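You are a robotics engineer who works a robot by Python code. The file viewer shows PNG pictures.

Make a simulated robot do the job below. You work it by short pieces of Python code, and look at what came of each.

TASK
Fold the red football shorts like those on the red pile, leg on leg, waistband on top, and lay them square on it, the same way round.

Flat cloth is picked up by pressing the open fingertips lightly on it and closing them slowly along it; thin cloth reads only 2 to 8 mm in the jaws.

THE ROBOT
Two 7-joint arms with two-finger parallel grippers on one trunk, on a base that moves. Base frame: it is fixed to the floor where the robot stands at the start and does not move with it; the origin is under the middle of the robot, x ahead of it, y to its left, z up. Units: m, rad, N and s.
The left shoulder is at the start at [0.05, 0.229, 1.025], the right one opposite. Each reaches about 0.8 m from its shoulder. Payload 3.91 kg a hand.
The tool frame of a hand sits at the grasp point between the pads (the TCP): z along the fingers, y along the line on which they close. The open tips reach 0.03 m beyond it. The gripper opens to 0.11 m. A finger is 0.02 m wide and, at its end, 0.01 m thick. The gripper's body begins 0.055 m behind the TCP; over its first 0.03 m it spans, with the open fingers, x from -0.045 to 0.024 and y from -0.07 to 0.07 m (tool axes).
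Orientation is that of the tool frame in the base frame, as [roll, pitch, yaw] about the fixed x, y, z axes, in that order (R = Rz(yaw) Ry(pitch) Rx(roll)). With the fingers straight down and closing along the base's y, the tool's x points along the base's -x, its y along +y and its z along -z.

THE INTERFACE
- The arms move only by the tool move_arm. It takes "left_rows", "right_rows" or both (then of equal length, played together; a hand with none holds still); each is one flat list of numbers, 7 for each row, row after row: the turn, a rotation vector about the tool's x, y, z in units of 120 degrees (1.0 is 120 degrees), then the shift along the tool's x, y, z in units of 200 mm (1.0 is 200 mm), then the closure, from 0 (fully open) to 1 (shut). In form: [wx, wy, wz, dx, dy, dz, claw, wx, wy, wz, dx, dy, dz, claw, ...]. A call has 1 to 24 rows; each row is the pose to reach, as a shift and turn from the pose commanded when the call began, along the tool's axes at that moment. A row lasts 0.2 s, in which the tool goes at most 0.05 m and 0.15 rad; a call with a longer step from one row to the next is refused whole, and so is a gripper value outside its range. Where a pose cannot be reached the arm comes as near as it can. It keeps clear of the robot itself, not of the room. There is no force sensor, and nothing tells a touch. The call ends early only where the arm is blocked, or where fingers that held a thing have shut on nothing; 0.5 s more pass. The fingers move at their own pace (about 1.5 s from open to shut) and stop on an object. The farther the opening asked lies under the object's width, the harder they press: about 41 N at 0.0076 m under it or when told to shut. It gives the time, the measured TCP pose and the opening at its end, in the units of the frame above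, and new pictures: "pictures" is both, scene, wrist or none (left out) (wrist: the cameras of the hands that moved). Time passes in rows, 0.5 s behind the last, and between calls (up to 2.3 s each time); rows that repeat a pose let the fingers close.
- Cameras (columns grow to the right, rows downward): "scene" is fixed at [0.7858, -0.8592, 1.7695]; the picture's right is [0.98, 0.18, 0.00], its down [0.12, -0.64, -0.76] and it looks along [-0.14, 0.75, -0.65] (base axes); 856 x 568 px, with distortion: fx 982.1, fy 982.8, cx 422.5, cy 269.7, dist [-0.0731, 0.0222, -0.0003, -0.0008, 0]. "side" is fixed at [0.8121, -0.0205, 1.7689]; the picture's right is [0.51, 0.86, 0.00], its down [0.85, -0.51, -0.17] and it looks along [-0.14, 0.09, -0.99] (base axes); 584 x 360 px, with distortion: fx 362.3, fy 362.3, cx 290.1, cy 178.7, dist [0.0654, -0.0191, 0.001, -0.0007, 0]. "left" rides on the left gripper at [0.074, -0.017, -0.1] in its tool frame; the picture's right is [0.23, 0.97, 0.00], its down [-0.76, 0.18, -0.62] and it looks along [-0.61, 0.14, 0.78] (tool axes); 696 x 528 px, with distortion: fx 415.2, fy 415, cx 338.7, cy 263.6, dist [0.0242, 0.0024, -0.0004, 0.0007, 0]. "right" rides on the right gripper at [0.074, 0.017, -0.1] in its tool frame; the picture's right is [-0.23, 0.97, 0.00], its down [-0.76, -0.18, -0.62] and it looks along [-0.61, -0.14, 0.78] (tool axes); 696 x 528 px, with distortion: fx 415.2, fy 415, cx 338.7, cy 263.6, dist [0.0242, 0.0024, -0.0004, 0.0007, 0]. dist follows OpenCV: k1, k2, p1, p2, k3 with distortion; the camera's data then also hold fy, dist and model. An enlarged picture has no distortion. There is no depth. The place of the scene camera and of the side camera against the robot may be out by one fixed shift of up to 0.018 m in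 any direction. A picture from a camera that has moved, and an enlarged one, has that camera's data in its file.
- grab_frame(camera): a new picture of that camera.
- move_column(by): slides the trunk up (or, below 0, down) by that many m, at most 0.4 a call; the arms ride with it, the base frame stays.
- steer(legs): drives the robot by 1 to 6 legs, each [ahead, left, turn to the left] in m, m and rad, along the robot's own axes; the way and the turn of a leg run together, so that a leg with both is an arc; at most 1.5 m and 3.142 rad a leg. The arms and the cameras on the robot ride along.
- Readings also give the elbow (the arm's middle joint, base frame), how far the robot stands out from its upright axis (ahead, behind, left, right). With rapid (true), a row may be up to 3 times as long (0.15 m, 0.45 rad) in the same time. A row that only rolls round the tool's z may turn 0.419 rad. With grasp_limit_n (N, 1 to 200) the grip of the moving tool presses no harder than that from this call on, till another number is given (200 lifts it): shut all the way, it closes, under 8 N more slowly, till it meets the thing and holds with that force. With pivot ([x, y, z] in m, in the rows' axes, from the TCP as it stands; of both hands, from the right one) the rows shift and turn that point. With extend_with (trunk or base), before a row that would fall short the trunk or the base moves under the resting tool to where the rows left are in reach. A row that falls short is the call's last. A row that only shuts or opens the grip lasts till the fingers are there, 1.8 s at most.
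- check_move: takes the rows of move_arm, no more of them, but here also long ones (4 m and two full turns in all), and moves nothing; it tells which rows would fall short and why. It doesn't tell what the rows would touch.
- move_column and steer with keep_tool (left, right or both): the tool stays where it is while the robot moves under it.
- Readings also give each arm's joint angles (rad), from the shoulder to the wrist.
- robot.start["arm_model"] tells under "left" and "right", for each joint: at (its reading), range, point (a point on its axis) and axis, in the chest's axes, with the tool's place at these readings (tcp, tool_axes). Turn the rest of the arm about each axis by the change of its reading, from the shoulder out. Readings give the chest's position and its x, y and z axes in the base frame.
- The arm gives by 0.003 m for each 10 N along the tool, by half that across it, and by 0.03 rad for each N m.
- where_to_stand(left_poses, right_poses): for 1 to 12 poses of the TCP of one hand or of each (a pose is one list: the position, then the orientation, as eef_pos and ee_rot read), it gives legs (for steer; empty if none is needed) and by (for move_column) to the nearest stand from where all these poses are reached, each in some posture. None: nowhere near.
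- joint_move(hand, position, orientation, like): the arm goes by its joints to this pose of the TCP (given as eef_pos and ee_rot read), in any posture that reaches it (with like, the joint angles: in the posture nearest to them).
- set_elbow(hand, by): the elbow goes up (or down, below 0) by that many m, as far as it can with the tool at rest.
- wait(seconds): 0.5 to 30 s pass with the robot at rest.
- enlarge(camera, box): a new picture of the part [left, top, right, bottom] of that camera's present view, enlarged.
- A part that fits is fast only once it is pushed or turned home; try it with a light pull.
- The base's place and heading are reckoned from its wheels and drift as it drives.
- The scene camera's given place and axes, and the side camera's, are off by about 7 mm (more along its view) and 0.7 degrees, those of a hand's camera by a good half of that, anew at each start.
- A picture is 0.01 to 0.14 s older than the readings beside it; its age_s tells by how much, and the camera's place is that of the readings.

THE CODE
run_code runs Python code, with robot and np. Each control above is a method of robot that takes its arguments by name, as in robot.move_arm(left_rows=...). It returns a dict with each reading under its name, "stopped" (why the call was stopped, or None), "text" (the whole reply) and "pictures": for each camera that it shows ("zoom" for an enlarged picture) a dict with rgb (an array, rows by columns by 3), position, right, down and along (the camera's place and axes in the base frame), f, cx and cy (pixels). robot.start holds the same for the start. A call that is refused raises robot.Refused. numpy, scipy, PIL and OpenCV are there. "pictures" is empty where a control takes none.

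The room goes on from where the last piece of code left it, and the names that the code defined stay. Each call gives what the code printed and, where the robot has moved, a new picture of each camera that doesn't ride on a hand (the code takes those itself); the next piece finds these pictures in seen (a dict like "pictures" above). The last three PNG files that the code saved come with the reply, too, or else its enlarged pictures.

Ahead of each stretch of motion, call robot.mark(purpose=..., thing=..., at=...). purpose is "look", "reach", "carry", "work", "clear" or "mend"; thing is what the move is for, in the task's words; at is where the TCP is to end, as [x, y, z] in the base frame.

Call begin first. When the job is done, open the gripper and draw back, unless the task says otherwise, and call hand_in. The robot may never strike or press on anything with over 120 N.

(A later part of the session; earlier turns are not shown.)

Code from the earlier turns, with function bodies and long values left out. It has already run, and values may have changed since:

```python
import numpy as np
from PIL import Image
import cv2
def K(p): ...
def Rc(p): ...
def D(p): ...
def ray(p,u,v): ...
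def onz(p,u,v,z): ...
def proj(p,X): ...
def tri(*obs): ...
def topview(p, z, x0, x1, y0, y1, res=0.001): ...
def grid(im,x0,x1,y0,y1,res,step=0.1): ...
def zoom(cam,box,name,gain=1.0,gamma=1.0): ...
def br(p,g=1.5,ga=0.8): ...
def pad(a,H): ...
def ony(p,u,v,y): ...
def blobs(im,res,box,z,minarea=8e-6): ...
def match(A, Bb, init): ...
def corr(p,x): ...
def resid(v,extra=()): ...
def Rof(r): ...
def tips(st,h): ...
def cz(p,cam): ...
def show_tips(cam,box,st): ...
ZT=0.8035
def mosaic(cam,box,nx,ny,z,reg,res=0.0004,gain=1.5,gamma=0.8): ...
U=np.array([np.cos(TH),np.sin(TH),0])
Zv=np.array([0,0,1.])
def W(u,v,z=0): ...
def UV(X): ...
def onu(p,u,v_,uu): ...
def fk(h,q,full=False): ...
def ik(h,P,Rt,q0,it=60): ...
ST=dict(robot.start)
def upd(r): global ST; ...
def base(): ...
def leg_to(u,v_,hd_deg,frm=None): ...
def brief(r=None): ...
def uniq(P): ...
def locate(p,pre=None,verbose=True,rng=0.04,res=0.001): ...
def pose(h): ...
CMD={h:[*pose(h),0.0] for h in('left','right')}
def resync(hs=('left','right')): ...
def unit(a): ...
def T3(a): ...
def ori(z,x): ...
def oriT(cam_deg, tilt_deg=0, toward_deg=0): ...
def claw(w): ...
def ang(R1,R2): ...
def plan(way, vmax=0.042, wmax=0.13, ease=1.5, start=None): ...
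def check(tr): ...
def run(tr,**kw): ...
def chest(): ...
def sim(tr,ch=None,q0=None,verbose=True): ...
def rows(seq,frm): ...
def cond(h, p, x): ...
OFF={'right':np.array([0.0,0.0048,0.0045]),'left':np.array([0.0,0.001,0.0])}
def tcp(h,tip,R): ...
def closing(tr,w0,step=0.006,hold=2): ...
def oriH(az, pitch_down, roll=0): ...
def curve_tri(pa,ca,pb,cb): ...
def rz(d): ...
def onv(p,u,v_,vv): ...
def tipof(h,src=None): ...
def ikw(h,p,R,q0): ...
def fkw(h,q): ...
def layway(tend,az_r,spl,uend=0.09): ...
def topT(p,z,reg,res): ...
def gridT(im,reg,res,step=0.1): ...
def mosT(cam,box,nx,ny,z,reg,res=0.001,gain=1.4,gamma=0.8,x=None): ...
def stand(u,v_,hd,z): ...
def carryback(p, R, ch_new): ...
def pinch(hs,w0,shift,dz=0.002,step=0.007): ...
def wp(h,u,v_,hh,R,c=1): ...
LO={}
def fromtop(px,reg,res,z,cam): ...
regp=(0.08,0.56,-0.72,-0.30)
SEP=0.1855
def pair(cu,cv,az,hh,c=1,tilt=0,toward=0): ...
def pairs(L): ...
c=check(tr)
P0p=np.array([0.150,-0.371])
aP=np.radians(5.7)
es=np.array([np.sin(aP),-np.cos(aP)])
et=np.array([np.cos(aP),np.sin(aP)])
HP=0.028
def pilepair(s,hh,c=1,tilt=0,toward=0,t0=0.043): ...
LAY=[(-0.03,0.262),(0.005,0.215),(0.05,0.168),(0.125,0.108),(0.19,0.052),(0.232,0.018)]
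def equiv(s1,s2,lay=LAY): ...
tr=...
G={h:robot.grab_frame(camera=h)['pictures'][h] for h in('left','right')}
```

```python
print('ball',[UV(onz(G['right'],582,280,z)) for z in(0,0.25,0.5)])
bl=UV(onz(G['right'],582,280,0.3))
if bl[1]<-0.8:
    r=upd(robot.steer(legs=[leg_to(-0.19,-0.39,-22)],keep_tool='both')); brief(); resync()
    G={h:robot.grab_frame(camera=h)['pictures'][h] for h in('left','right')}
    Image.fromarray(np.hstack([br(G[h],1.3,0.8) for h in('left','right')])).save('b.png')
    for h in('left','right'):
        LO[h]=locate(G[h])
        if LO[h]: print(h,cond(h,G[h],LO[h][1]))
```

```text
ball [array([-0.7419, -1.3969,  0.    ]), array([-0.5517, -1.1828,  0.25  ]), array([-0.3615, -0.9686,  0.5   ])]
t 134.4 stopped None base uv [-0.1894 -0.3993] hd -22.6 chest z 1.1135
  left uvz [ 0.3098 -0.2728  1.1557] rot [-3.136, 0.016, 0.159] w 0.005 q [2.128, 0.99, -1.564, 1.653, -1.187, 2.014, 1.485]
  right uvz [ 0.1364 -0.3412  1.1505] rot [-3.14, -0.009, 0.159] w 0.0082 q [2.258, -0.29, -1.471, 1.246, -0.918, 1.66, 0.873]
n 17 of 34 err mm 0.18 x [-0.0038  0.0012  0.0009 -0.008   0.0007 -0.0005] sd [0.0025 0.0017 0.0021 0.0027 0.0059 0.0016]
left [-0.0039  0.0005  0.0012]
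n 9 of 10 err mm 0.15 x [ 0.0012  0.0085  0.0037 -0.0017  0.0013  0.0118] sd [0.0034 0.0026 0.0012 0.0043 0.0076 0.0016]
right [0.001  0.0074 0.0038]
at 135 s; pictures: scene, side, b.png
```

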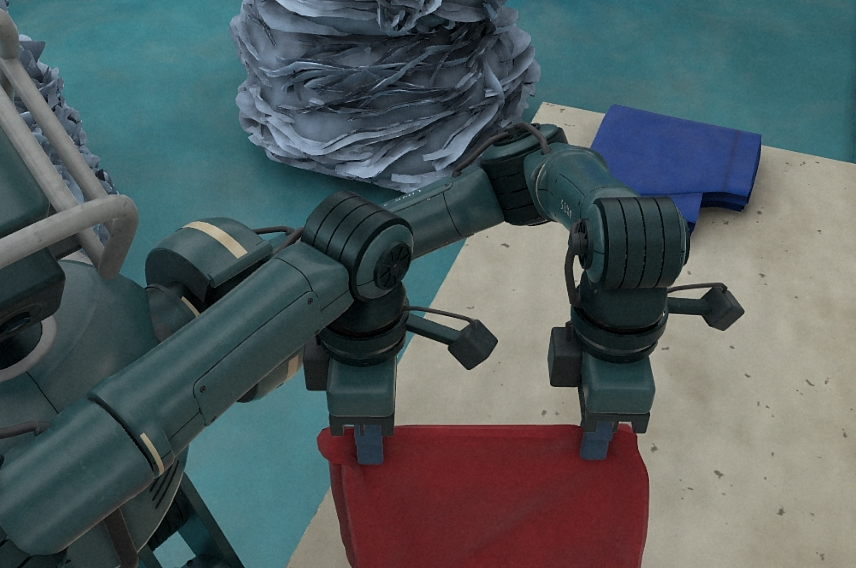

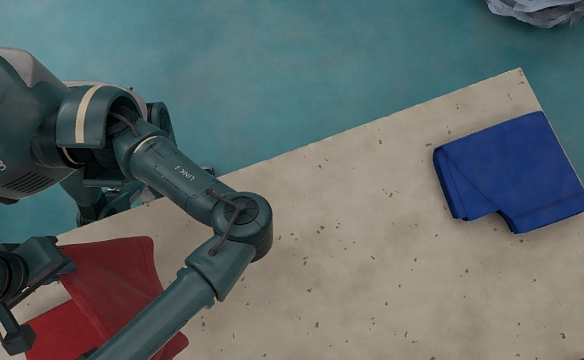

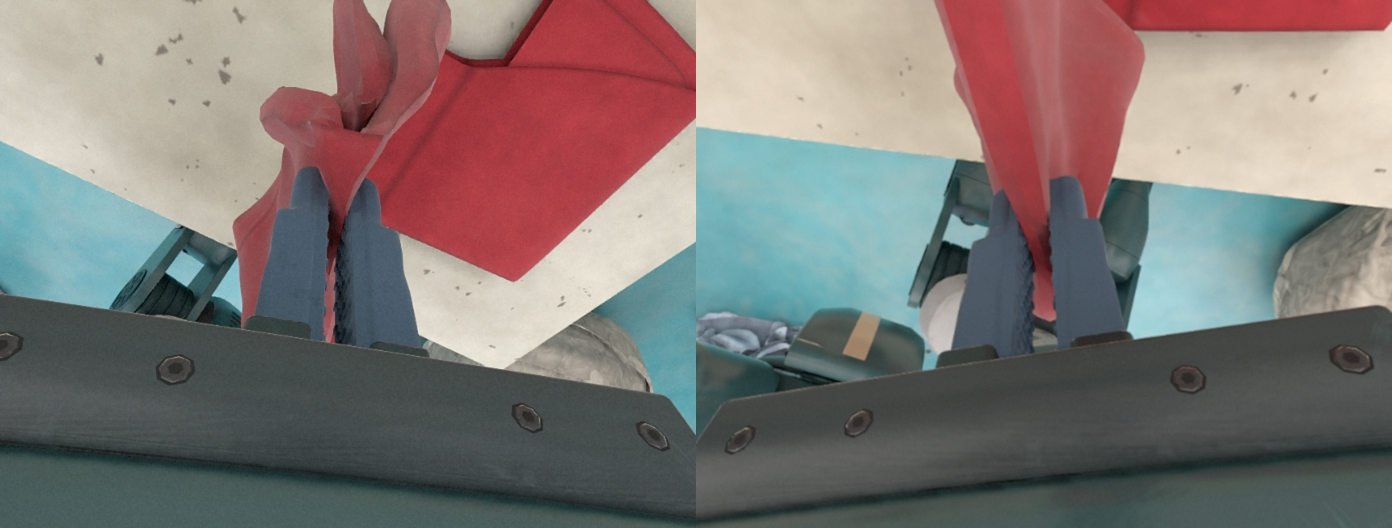

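```python
OFF['left']=np.array([-0.003,0.0005,0.001]); OFF['right']=np.array([0.001,0.0068,0.0045])
print('sep',np.linalg.norm(tipof('left')-tipof('right')))
SEP=0.184
LAY=[(-0.11,0.255,1,14,95),(-0.088,0.205,1,20,95),(-0.04,0.170,1,22,95),(0.02,0.150,1,22,92),(0.09,0.115,1,20,85),(0.16,0.068,1,16,75),(0.205,0.037,1,12,62),(0.234,0.019,1,10,55)]
tr=plan(pairs([pilepair(*l) for l in LAY]),vmax=0.027,wmax=0.07,ease=3); sim(tr); c=check(tr)
if 'every row' in c['text']:
    robot.mark(purpose='carry',thing='folded red football shorts onto the red pile',at=[float(x) for x in tr['left'][-1][0]])
    r=run(tr,pictures='wrist'); G=r['pictures']
    for h in tr: print(h,pose(h)[0]-CMD[h][0])
    Image.fromarray(np.hstack([br(G[h],1.3,0.8) for h in('left','right')])).save('b.png')
    zp2=cz(zoom('side',[0,235,210,360],'a.png',1.5,0.8),'side')
    im,m=topT(zp2,0.845,regp,0.0005); Image.fromarray(gridT((np.clip(im/255*1.4,0,1)**0.8*255).astype(np.uint8),regp,0.0005,0.05)).save('c.png')
```

```text
sep 0.18059224400425064
right max err 0.0370 end err 0.0000 q end [ 1.94  0.32 -2.22  1.72 -1.21  0.86  0.69]
left max err 0.0002 end err 0.0002 q end [ 1.58 -0.11 -1.92  0.53 -1.42  1.47  1.12]
24 rows: right hand would fall short: row 3, 4, 5, 6, 7 (row 3: the arm would meet the robot's body; short by 0.023 m and 0.052 rad; another posture of the arm reaches the last pose; with extend_with the robot looks for a place from which the rows are in reach)
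at 135 s; pictures: scene, side
```

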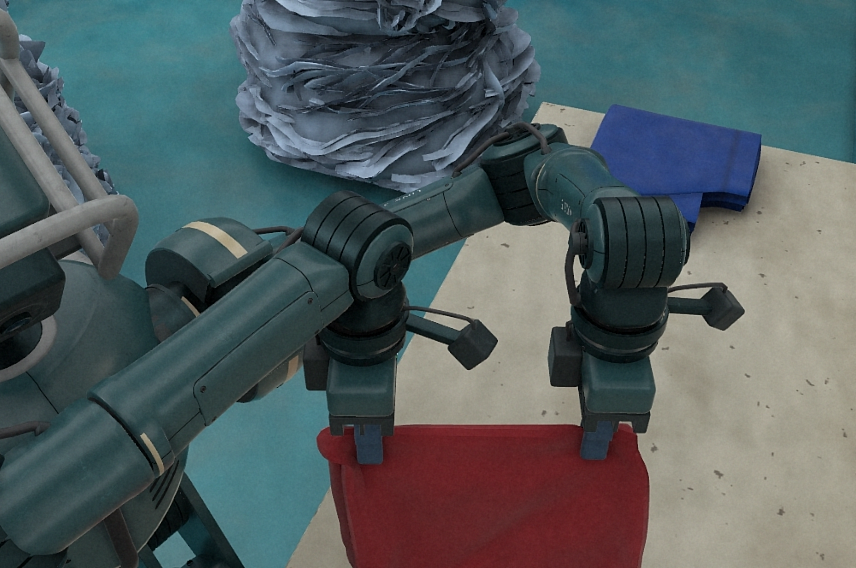

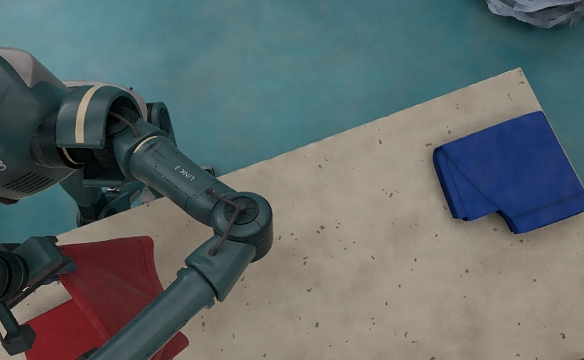

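```python
SEP=0.183
def LAYv(s0,tl):
    return [(-0.05,0.29,1,tl*0.6,85),(s0,0.24,1,tl,90),(s0+0.02,0.198,1,tl,92),(-0.025,0.170,1,tl,92),(0.03,0.147,1,tl-3,90),(0.095,0.112,1,tl-8,85),(0.16,0.068,1,18,75),(0.205,0.037,1,12,62),(0.234,0.019,1,10,55)]
for a in [(-0.09,30),(-0.075,30),(-0.09,36)]:
    print(a); tr=plan(pairs([pilepair(*l) for l in LAYv(*a)]),vmax=0.028,wmax=0.09,ease=2.5); sim(tr); c=check(tr)
```

```text
(-0.09, 30)
right max err 0.0000 end err 0.0000 q end [ 1.77  0.41 -1.98  1.72 -1.41  1.05  0.75]
left max err 0.0001 end err 0.0000 q end [ 1.6  -0.12 -2.    0.54 -1.34  1.45  1.13]
24 rows: every row is in reach
(-0.075, 30)
right max err 0.0000 end err 0.0000 q end [ 1.77  0.41 -1.98  1.72 -1.41  1.05  0.75]
left max err 0.0001 end err 0.0000 q end [ 1.6  -0.12 -2.    0.54 -1.34  1.45  1.13]
23 rows: every row is in reach
(-0.09, 36)
right max err 0.0000 end err 0.0000 q end [ 1.76  0.42 -1.97  1.72 -1.42  1.06  0.75]
left max err 0.0000 end err 0.0000 q end [ 1.61 -0.13 -2.05  0.54 -1.29  1.44  1.12]
25 rows: every row is in reach
at 135 s; pictures: scene, side
```

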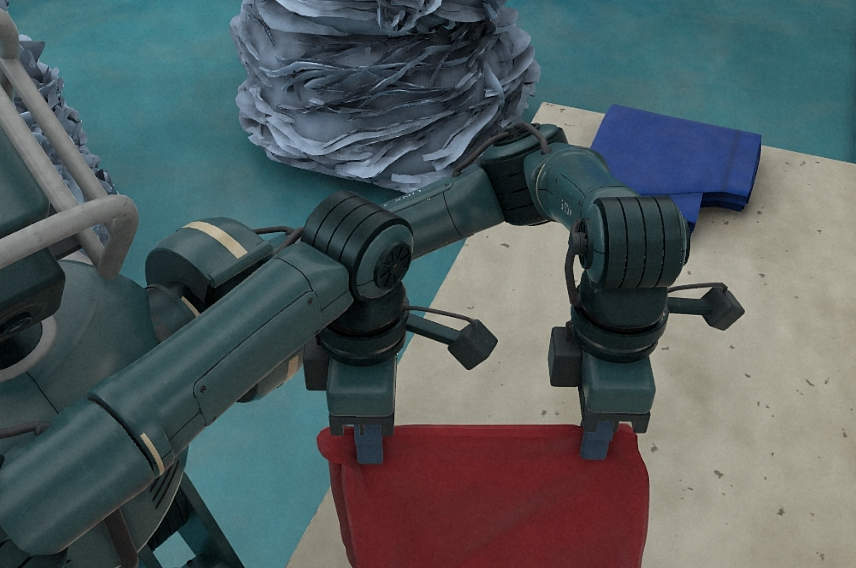

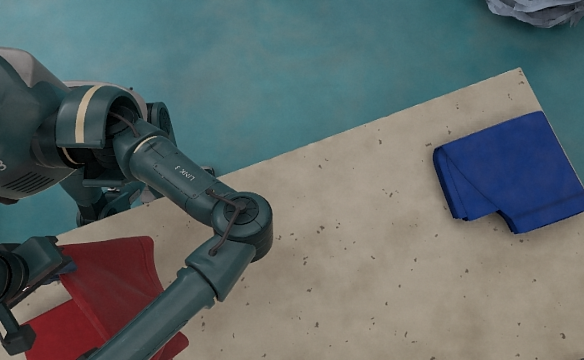

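```python
L=LAYv(-0.09,30)[:-1]; L[-1]=(0.205,0.034,1,12,62)
tr=plan(pairs([pilepair(*l) for l in L]),vmax=0.028,wmax=0.09,ease=2.5); c=check(tr)
if 'every row' in c['text']:
    robot.mark(purpose='carry',thing='folded red football shorts onto the red pile',at=[float(x) for x in pair(*pilepair(0.234,0.019))[1][0]])
    r=run(tr,pictures='wrist'); G=r['pictures']
    for h in tr: print(h,pose(h)[0]-CMD[h][0])
    Image.fromarray(np.hstack([br(G[h],1.3,0.8) for h in('left','right')])).save('b.png')
    zp2=cz(zoom('side',[0,235,210,360],'a.png',1.5,0.8),'side')
    regp=(0.08,0.56,-0.72,-0.26)
    def pileview(p,z,name,res=0.0005,g=1.4):
        im,m=topT(p,z,regp,res); im=gridT((np.clip(im/255*g,0,1)**0.8*255).astype(np.uint8),regp,res,0.05)
        out=np.array([(0.150,-0.371),(0.181,-0.638),(0.449,-0.614),(0.459,-0.55),(0.457,-0.413),(0.36,-0.413),(0.345,-0.39),(0.34,-0.356)])
        cv2.polylines(im,[np.c_[(regp[3]-out[:,1])/res,(regp[1]-out[:,0])/res].astype(np.int32)],True,(0,255,255),1)
        if name: Image.fromarray(im).save(name)
        return im
    pileview(zp2,0.842,'c.png')
```

```text
23 rows: every row is in reach
err {'right': (0.0004, 0.006), 'left': (0.0006, 0.003)}
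t 140.3 stopped None base uv [-0.1894 -0.3993] hd -22.6 chest z 1.1127
  left uvz [ 0.3956 -0.5582  0.8934] rot [-2.967, -0.117, -0.098] w 0.005 q [1.665, -0.003, -1.986, 0.747, -1.37, 1.482, 1.203]
  right uvz [ 0.2106 -0.5835  0.8905] rot [-2.961, -0.114, -0.094] w 0.0082 q [1.78, 0.382, -1.944, 1.733, -1.37, 1.047, 0.782]
right [ 0.0001 -0.0004  0.0002]
left [ 0.0002 -0.0002 -0.0004]
at 141 s; pictures: scene, side, b.png, a.png, c.png
```

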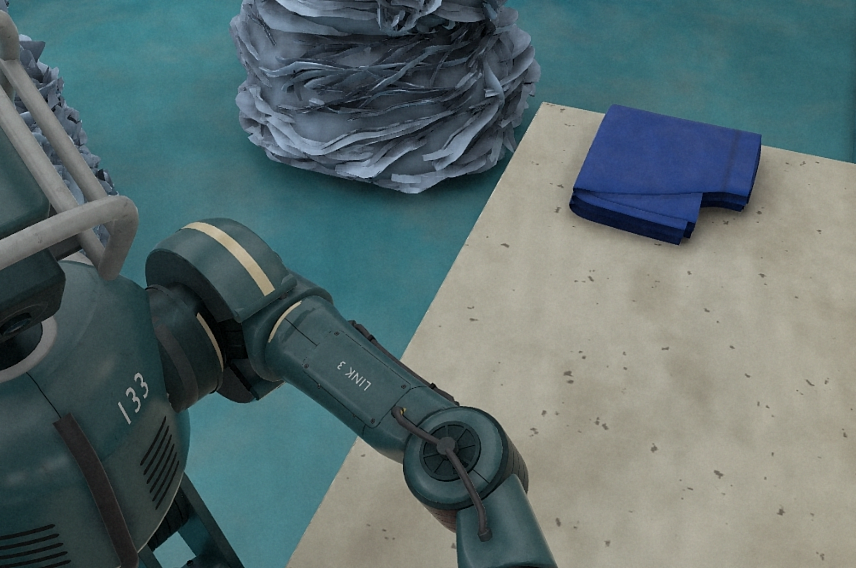

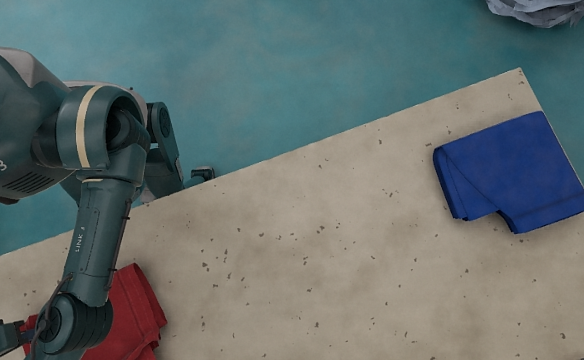

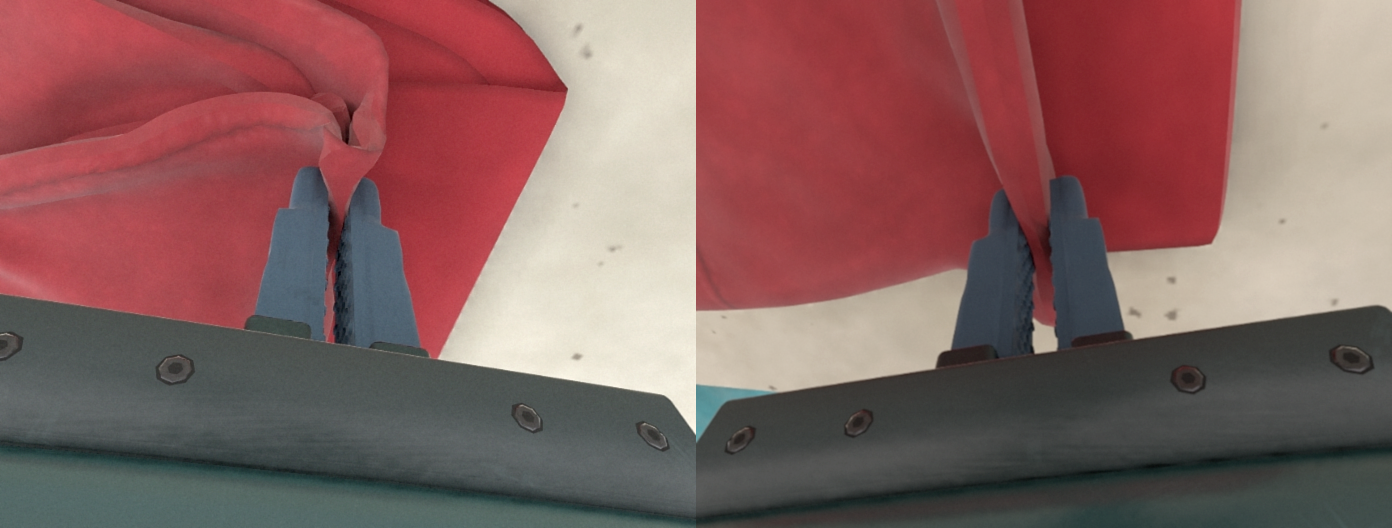

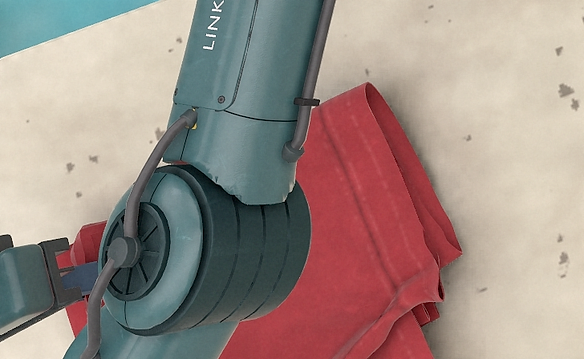

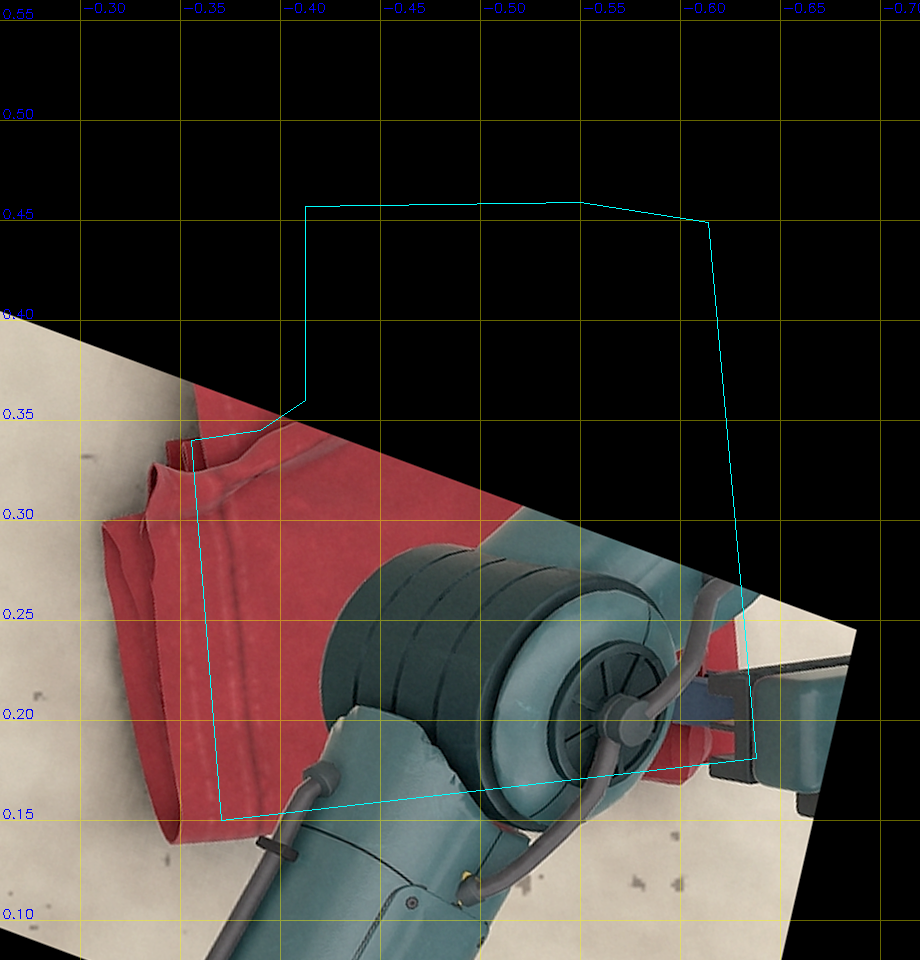

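```python
def pilepair2(s,hh,c,tilt,toward,t0,az):
    l=list(pilepair(s,hh,c,tilt,toward,t0)); l[2]=az; return tuple(l)
tr=plan(pairs([pilepair2(0.222,0.028,1,12,58,0.047,4.8),pilepair2(0.238,0.019,1,11,50,0.049,4.2)]),vmax=0.012,ease=1.5); sim(tr); c=check(tr)
if 'every row' in c['text']:
    r=run(tr,pictures='wrist'); G=r['pictures']
    for h in tr: print(h,pose(h)[0]-CMD[h][0])
    Image.fromarray(np.hstack([br(G[h],1.3,0.8) for h in('left','right')])).save('b.png')
    zp2=cz(zoom('side',[0,235,210,360],None),'side'); pileview(zp2,0.842,'c.png')
```

```text
right max err 0.0001 end err 0.0000 q end [ 1.77  0.41 -1.98  1.71 -1.42  1.03  0.78]
left max err 0.0002 end err 0.0002 q end [ 1.58 -0.17 -1.98  0.44 -1.38  1.46  1.06]
5 rows: every row is in reach
err {'right': (0.0017, 0.008), 'left': (0.0017, 0.009)}
t 142.0 stopped None base uv [-0.1894 -0.3993] hd -22.6 chest z 1.1127
  left uvz [ 0.4032 -0.5905  0.8801] rot [-2.995, -0.131, -0.124] w 0.005 q [1.576, -0.175, -1.981, 0.426, -1.379, 1.47, 1.052]
  right uvz [ 0.2183 -0.6107  0.8766] rot [-2.997, -0.138, -0.121] w 0.0084 q [1.766, 0.419, -1.977, 1.719, -1.424, 1.026, 0.773]
right [-0.0003  0.0012  0.0012]
left [-0.0006  0.0011  0.0012]
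at 142 s; pictures: scene, side, b.png, c.png
```

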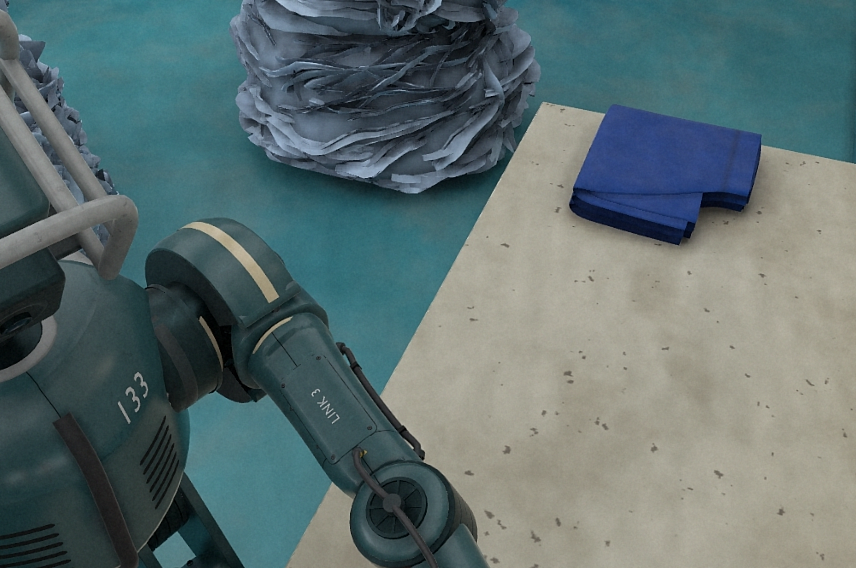

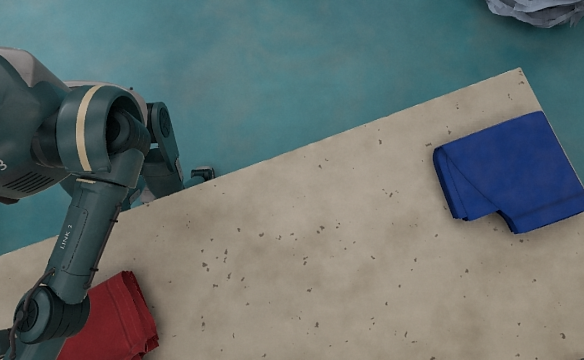

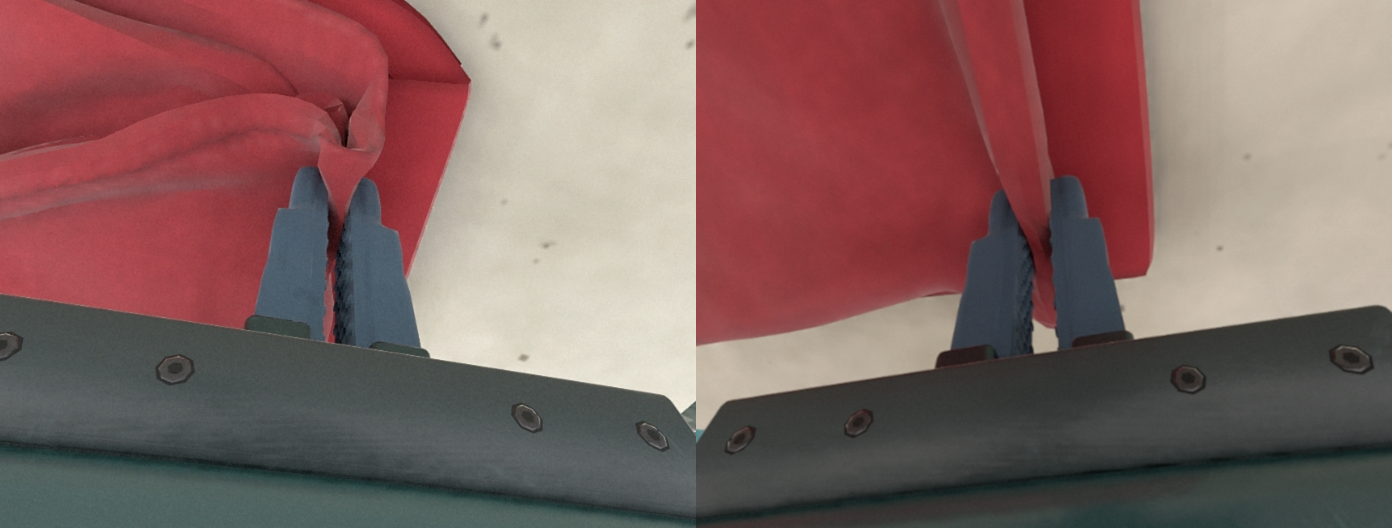

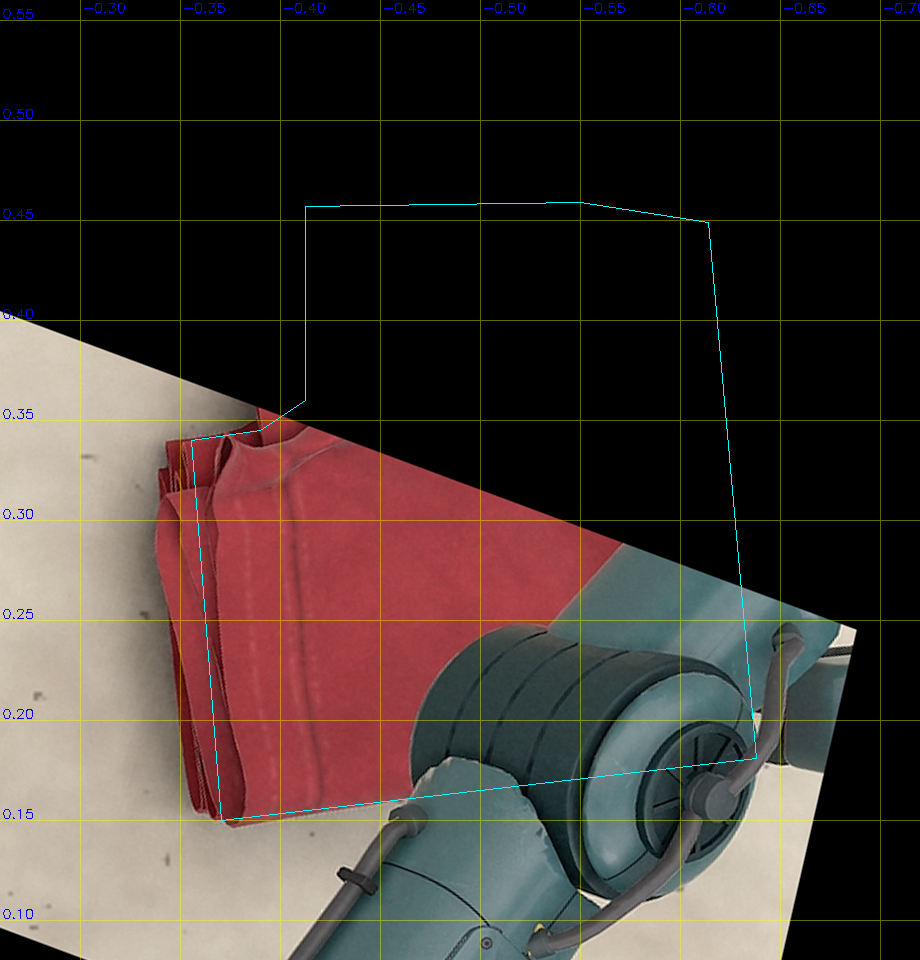

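```python
way={}
for h in('left','right'):
    p0,R0,_=CMD[h]; way[h]=[(p0+Zv*0.006,R0,claw(0.07)),(p0+Zv*0.07-U*0.004,R0,claw(0.09))]
way['left'].append(wp('left',0.395,-0.48,0.29,oriT(-5,14,0),0))
way['right'].append(wp('right',0.17,-0.76,0.25,oriT(-10,5,0),0))
tr=plan(way,vmax=0.04,ease=1.5); sim(tr); c=check(tr)
if 'every row' in c['text']:
    robot.mark(purpose='clear',thing='folded red football shorts on the red pile',at=[float(x) for x in tr['left'][-1][0]])
    r=run(tr,pictures='wrist'); G=r['pictures']
    Image.fromarray(np.hstack([br(G[h],1.3,0.8) for h in('left','right')])).save('b.png')
    for h in('left','right'): LO[h]=locate(G[h])
    xl=LO['left'][1] if LO['left'] else np.array([-0.003,0.0005,0.001,0,0,0])
    pileview(corr(G['left'],xl),0.845,'a.png',g=1.2)
    zp2=cz(zoom('side',[0,235,210,360],None),'side'); pileview(zp2,0.842,'c.png')
```

```text
left max err 0.0001 end err 0.0000 q end [ 2.11  0.38 -1.84  1.21 -1.31  1.6   1.07]
right max err 0.0000 end err 0.0000 q end [ 2.17  0.76 -1.89  1.69 -1.18  1.55  0.66]
14 rows: every row is in reach
err {'left': (0.0005, 0.003), 'right': (0.0008, 0.003)}
t 150.5 stopped None base uv [-0.1894 -0.3994] hd -22.6 chest z 1.1144
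  left uvz [ 0.391  -0.4804  1.1217] rot [-3.119, -0.246, -0.276] w 0.1084 q [2.098, 0.387, -1.822, 1.218, -1.33, 1.607, 1.08]
  right uvz [ 0.1672 -0.7674  1.0792] rot [-3.128, -0.084, -0.36] w 0.1084 q [2.169, 0.761, -1.892, 1.695, -1.178, 1.552, 0.661]
n 5 of 9 err mm 0.20 x [-0.0054  0.0024 -0.0007 -0.0055  0.0036 -0.0038] sd [0.0033 0.004  0.0017 0.007  0.0068 0.0031]
n 6 of 10 err mm 0.18 x [0.0055 0.0087 0.0032 0.0029 0.     0.0112] sd [0.0033 0.0015 0.0034 0.0056 0.0078 0.0024]
at 151 s; pictures: scene, side, b.png, a.png, c.png
```

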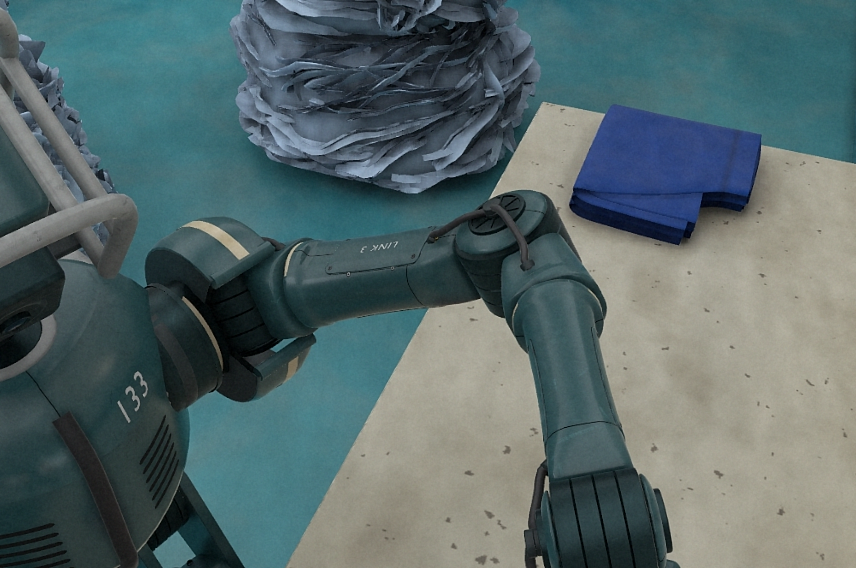

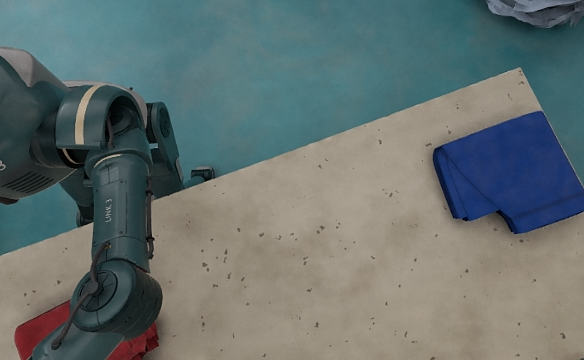

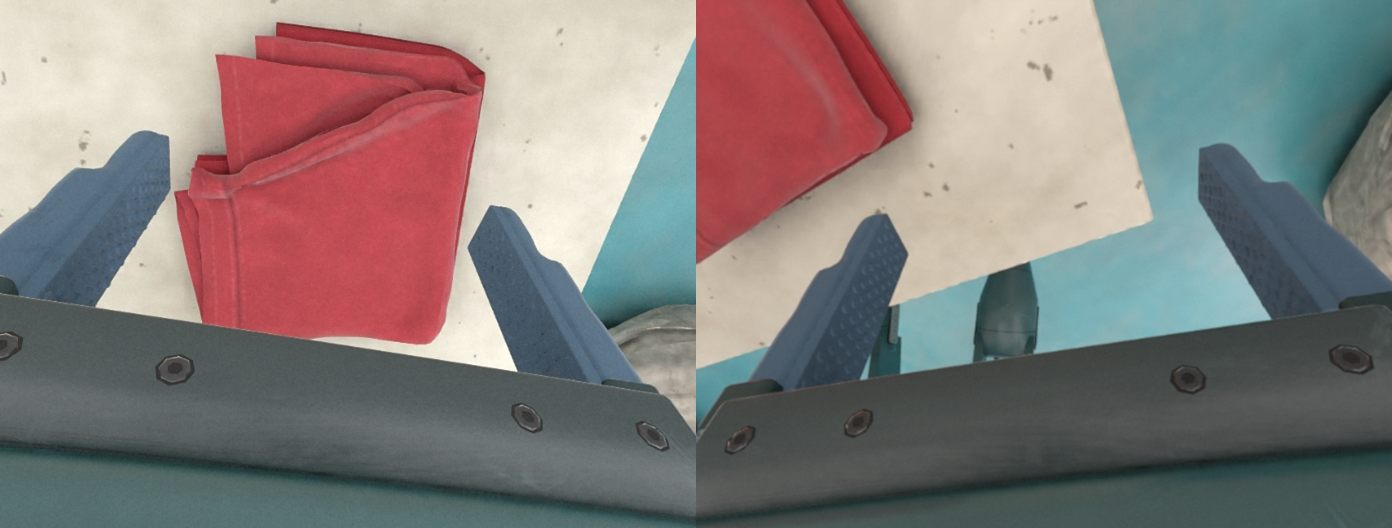

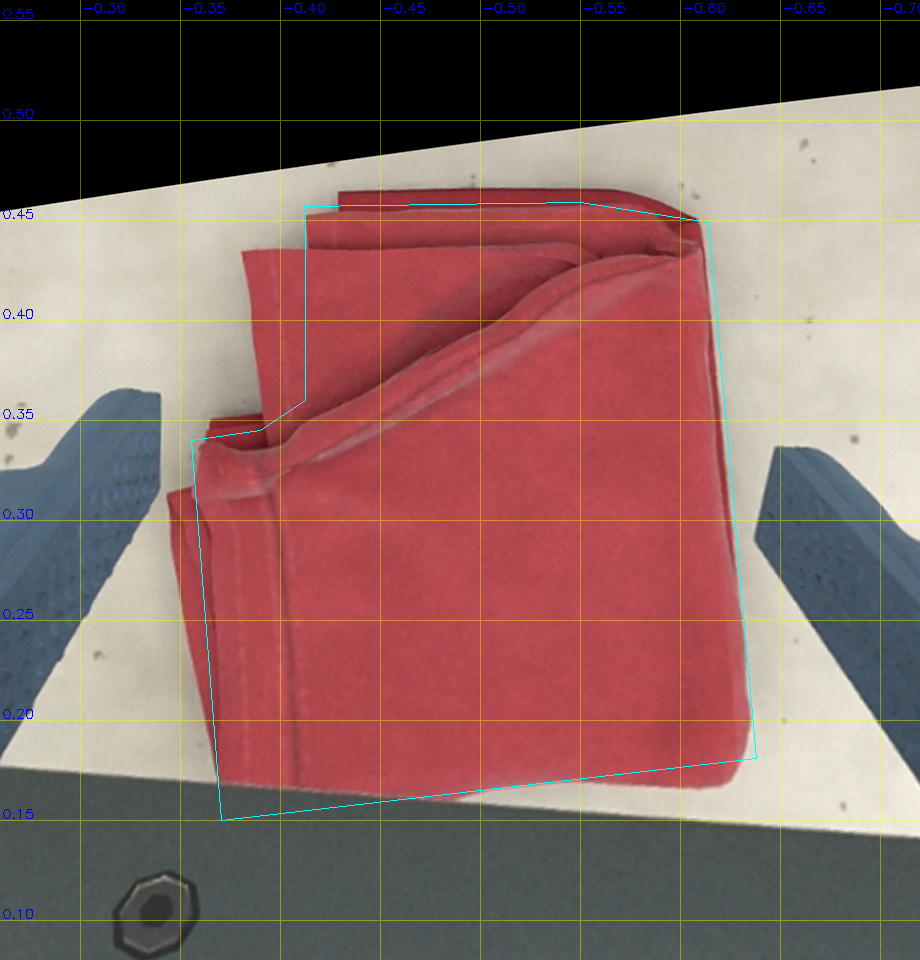

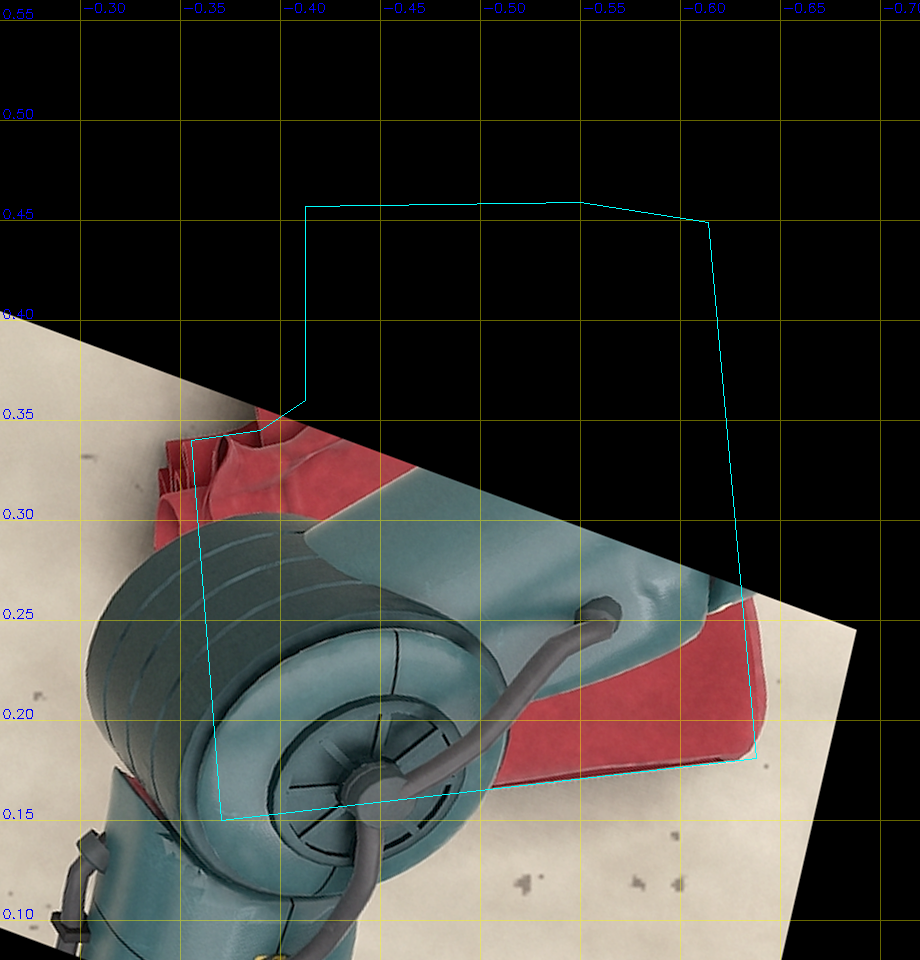

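```python
zl=corr(zoom('left',[160,10,510,350],'a.png',1.2,0.9),LO['left'][1])
zr=corr(zoom('right',[0,0,260,270],'b.png',1.3,0.85),LO['right'][1])
zl2=corr(zoom('left',[165,20,345,230],'c.png',1.2,0.9),LO['left'][1])
sd=cz(robot.grab_frame(camera='side')['pictures']['side'],'side')
X,e=tri((corr(G['left'],LO['left'][1]),433,340),(corr(G['right'],LO['right'][1]),183,142)); print('near fold corner',UV(X),e)
X,e=tri((corr(G['left'],LO['left'][1]),176,192),(sd,*proj(sd,W(0.313,-0.338,0.842))[0])); print('lower waist corner',UV(X),e)
X,e=tri((corr(G['left'],LO['left'][1]),198,167),(sd,*proj(sd,W(0.342,-0.371,0.842))[0])); print('upper waist corner',UV(X),e)
```

```text
near fold corner [ 0.1855 -0.6203  0.8633] [0.0001, 0.0001]
lower waist corner [ 0.3119 -0.3415  0.836 ] [0.0019, 0.0019]
upper waist corner [ 0.3408 -0.3672  0.851 ] [0.0001, 0.0001]
at 151 s; pictures: a.png, b.png, c.png
```

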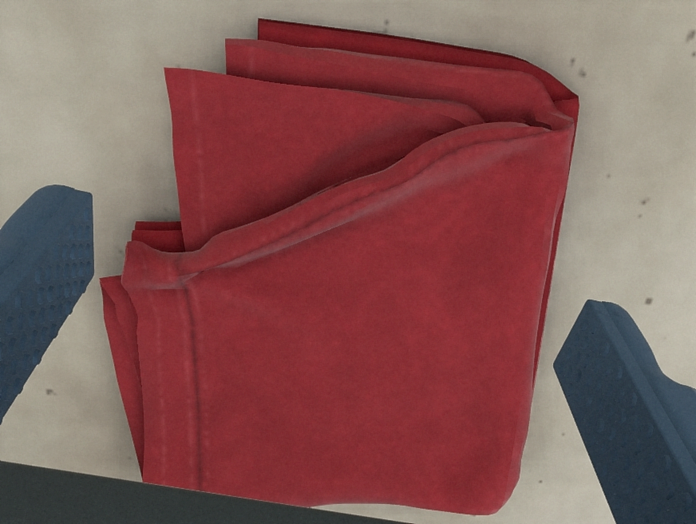

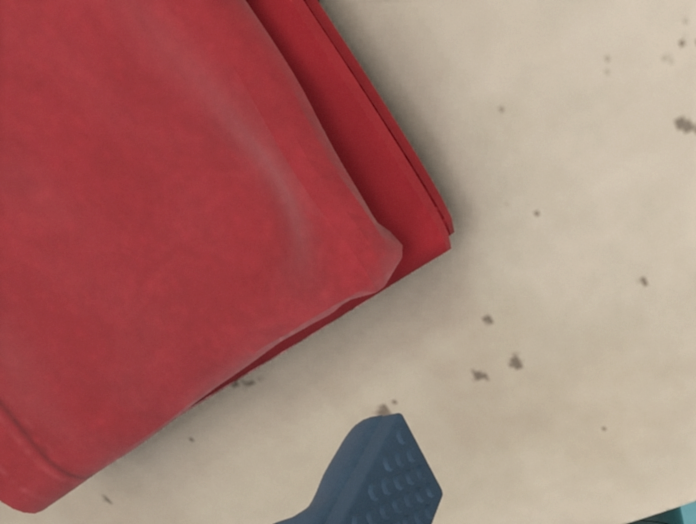

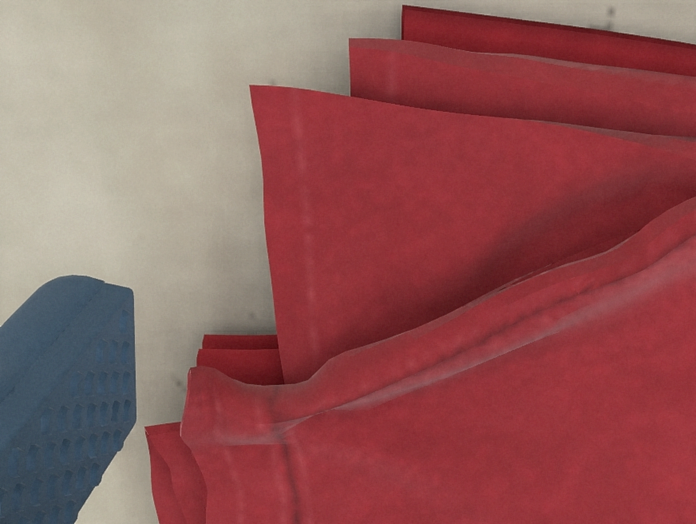

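Request:
hand_in()

```text
Handed in.
```

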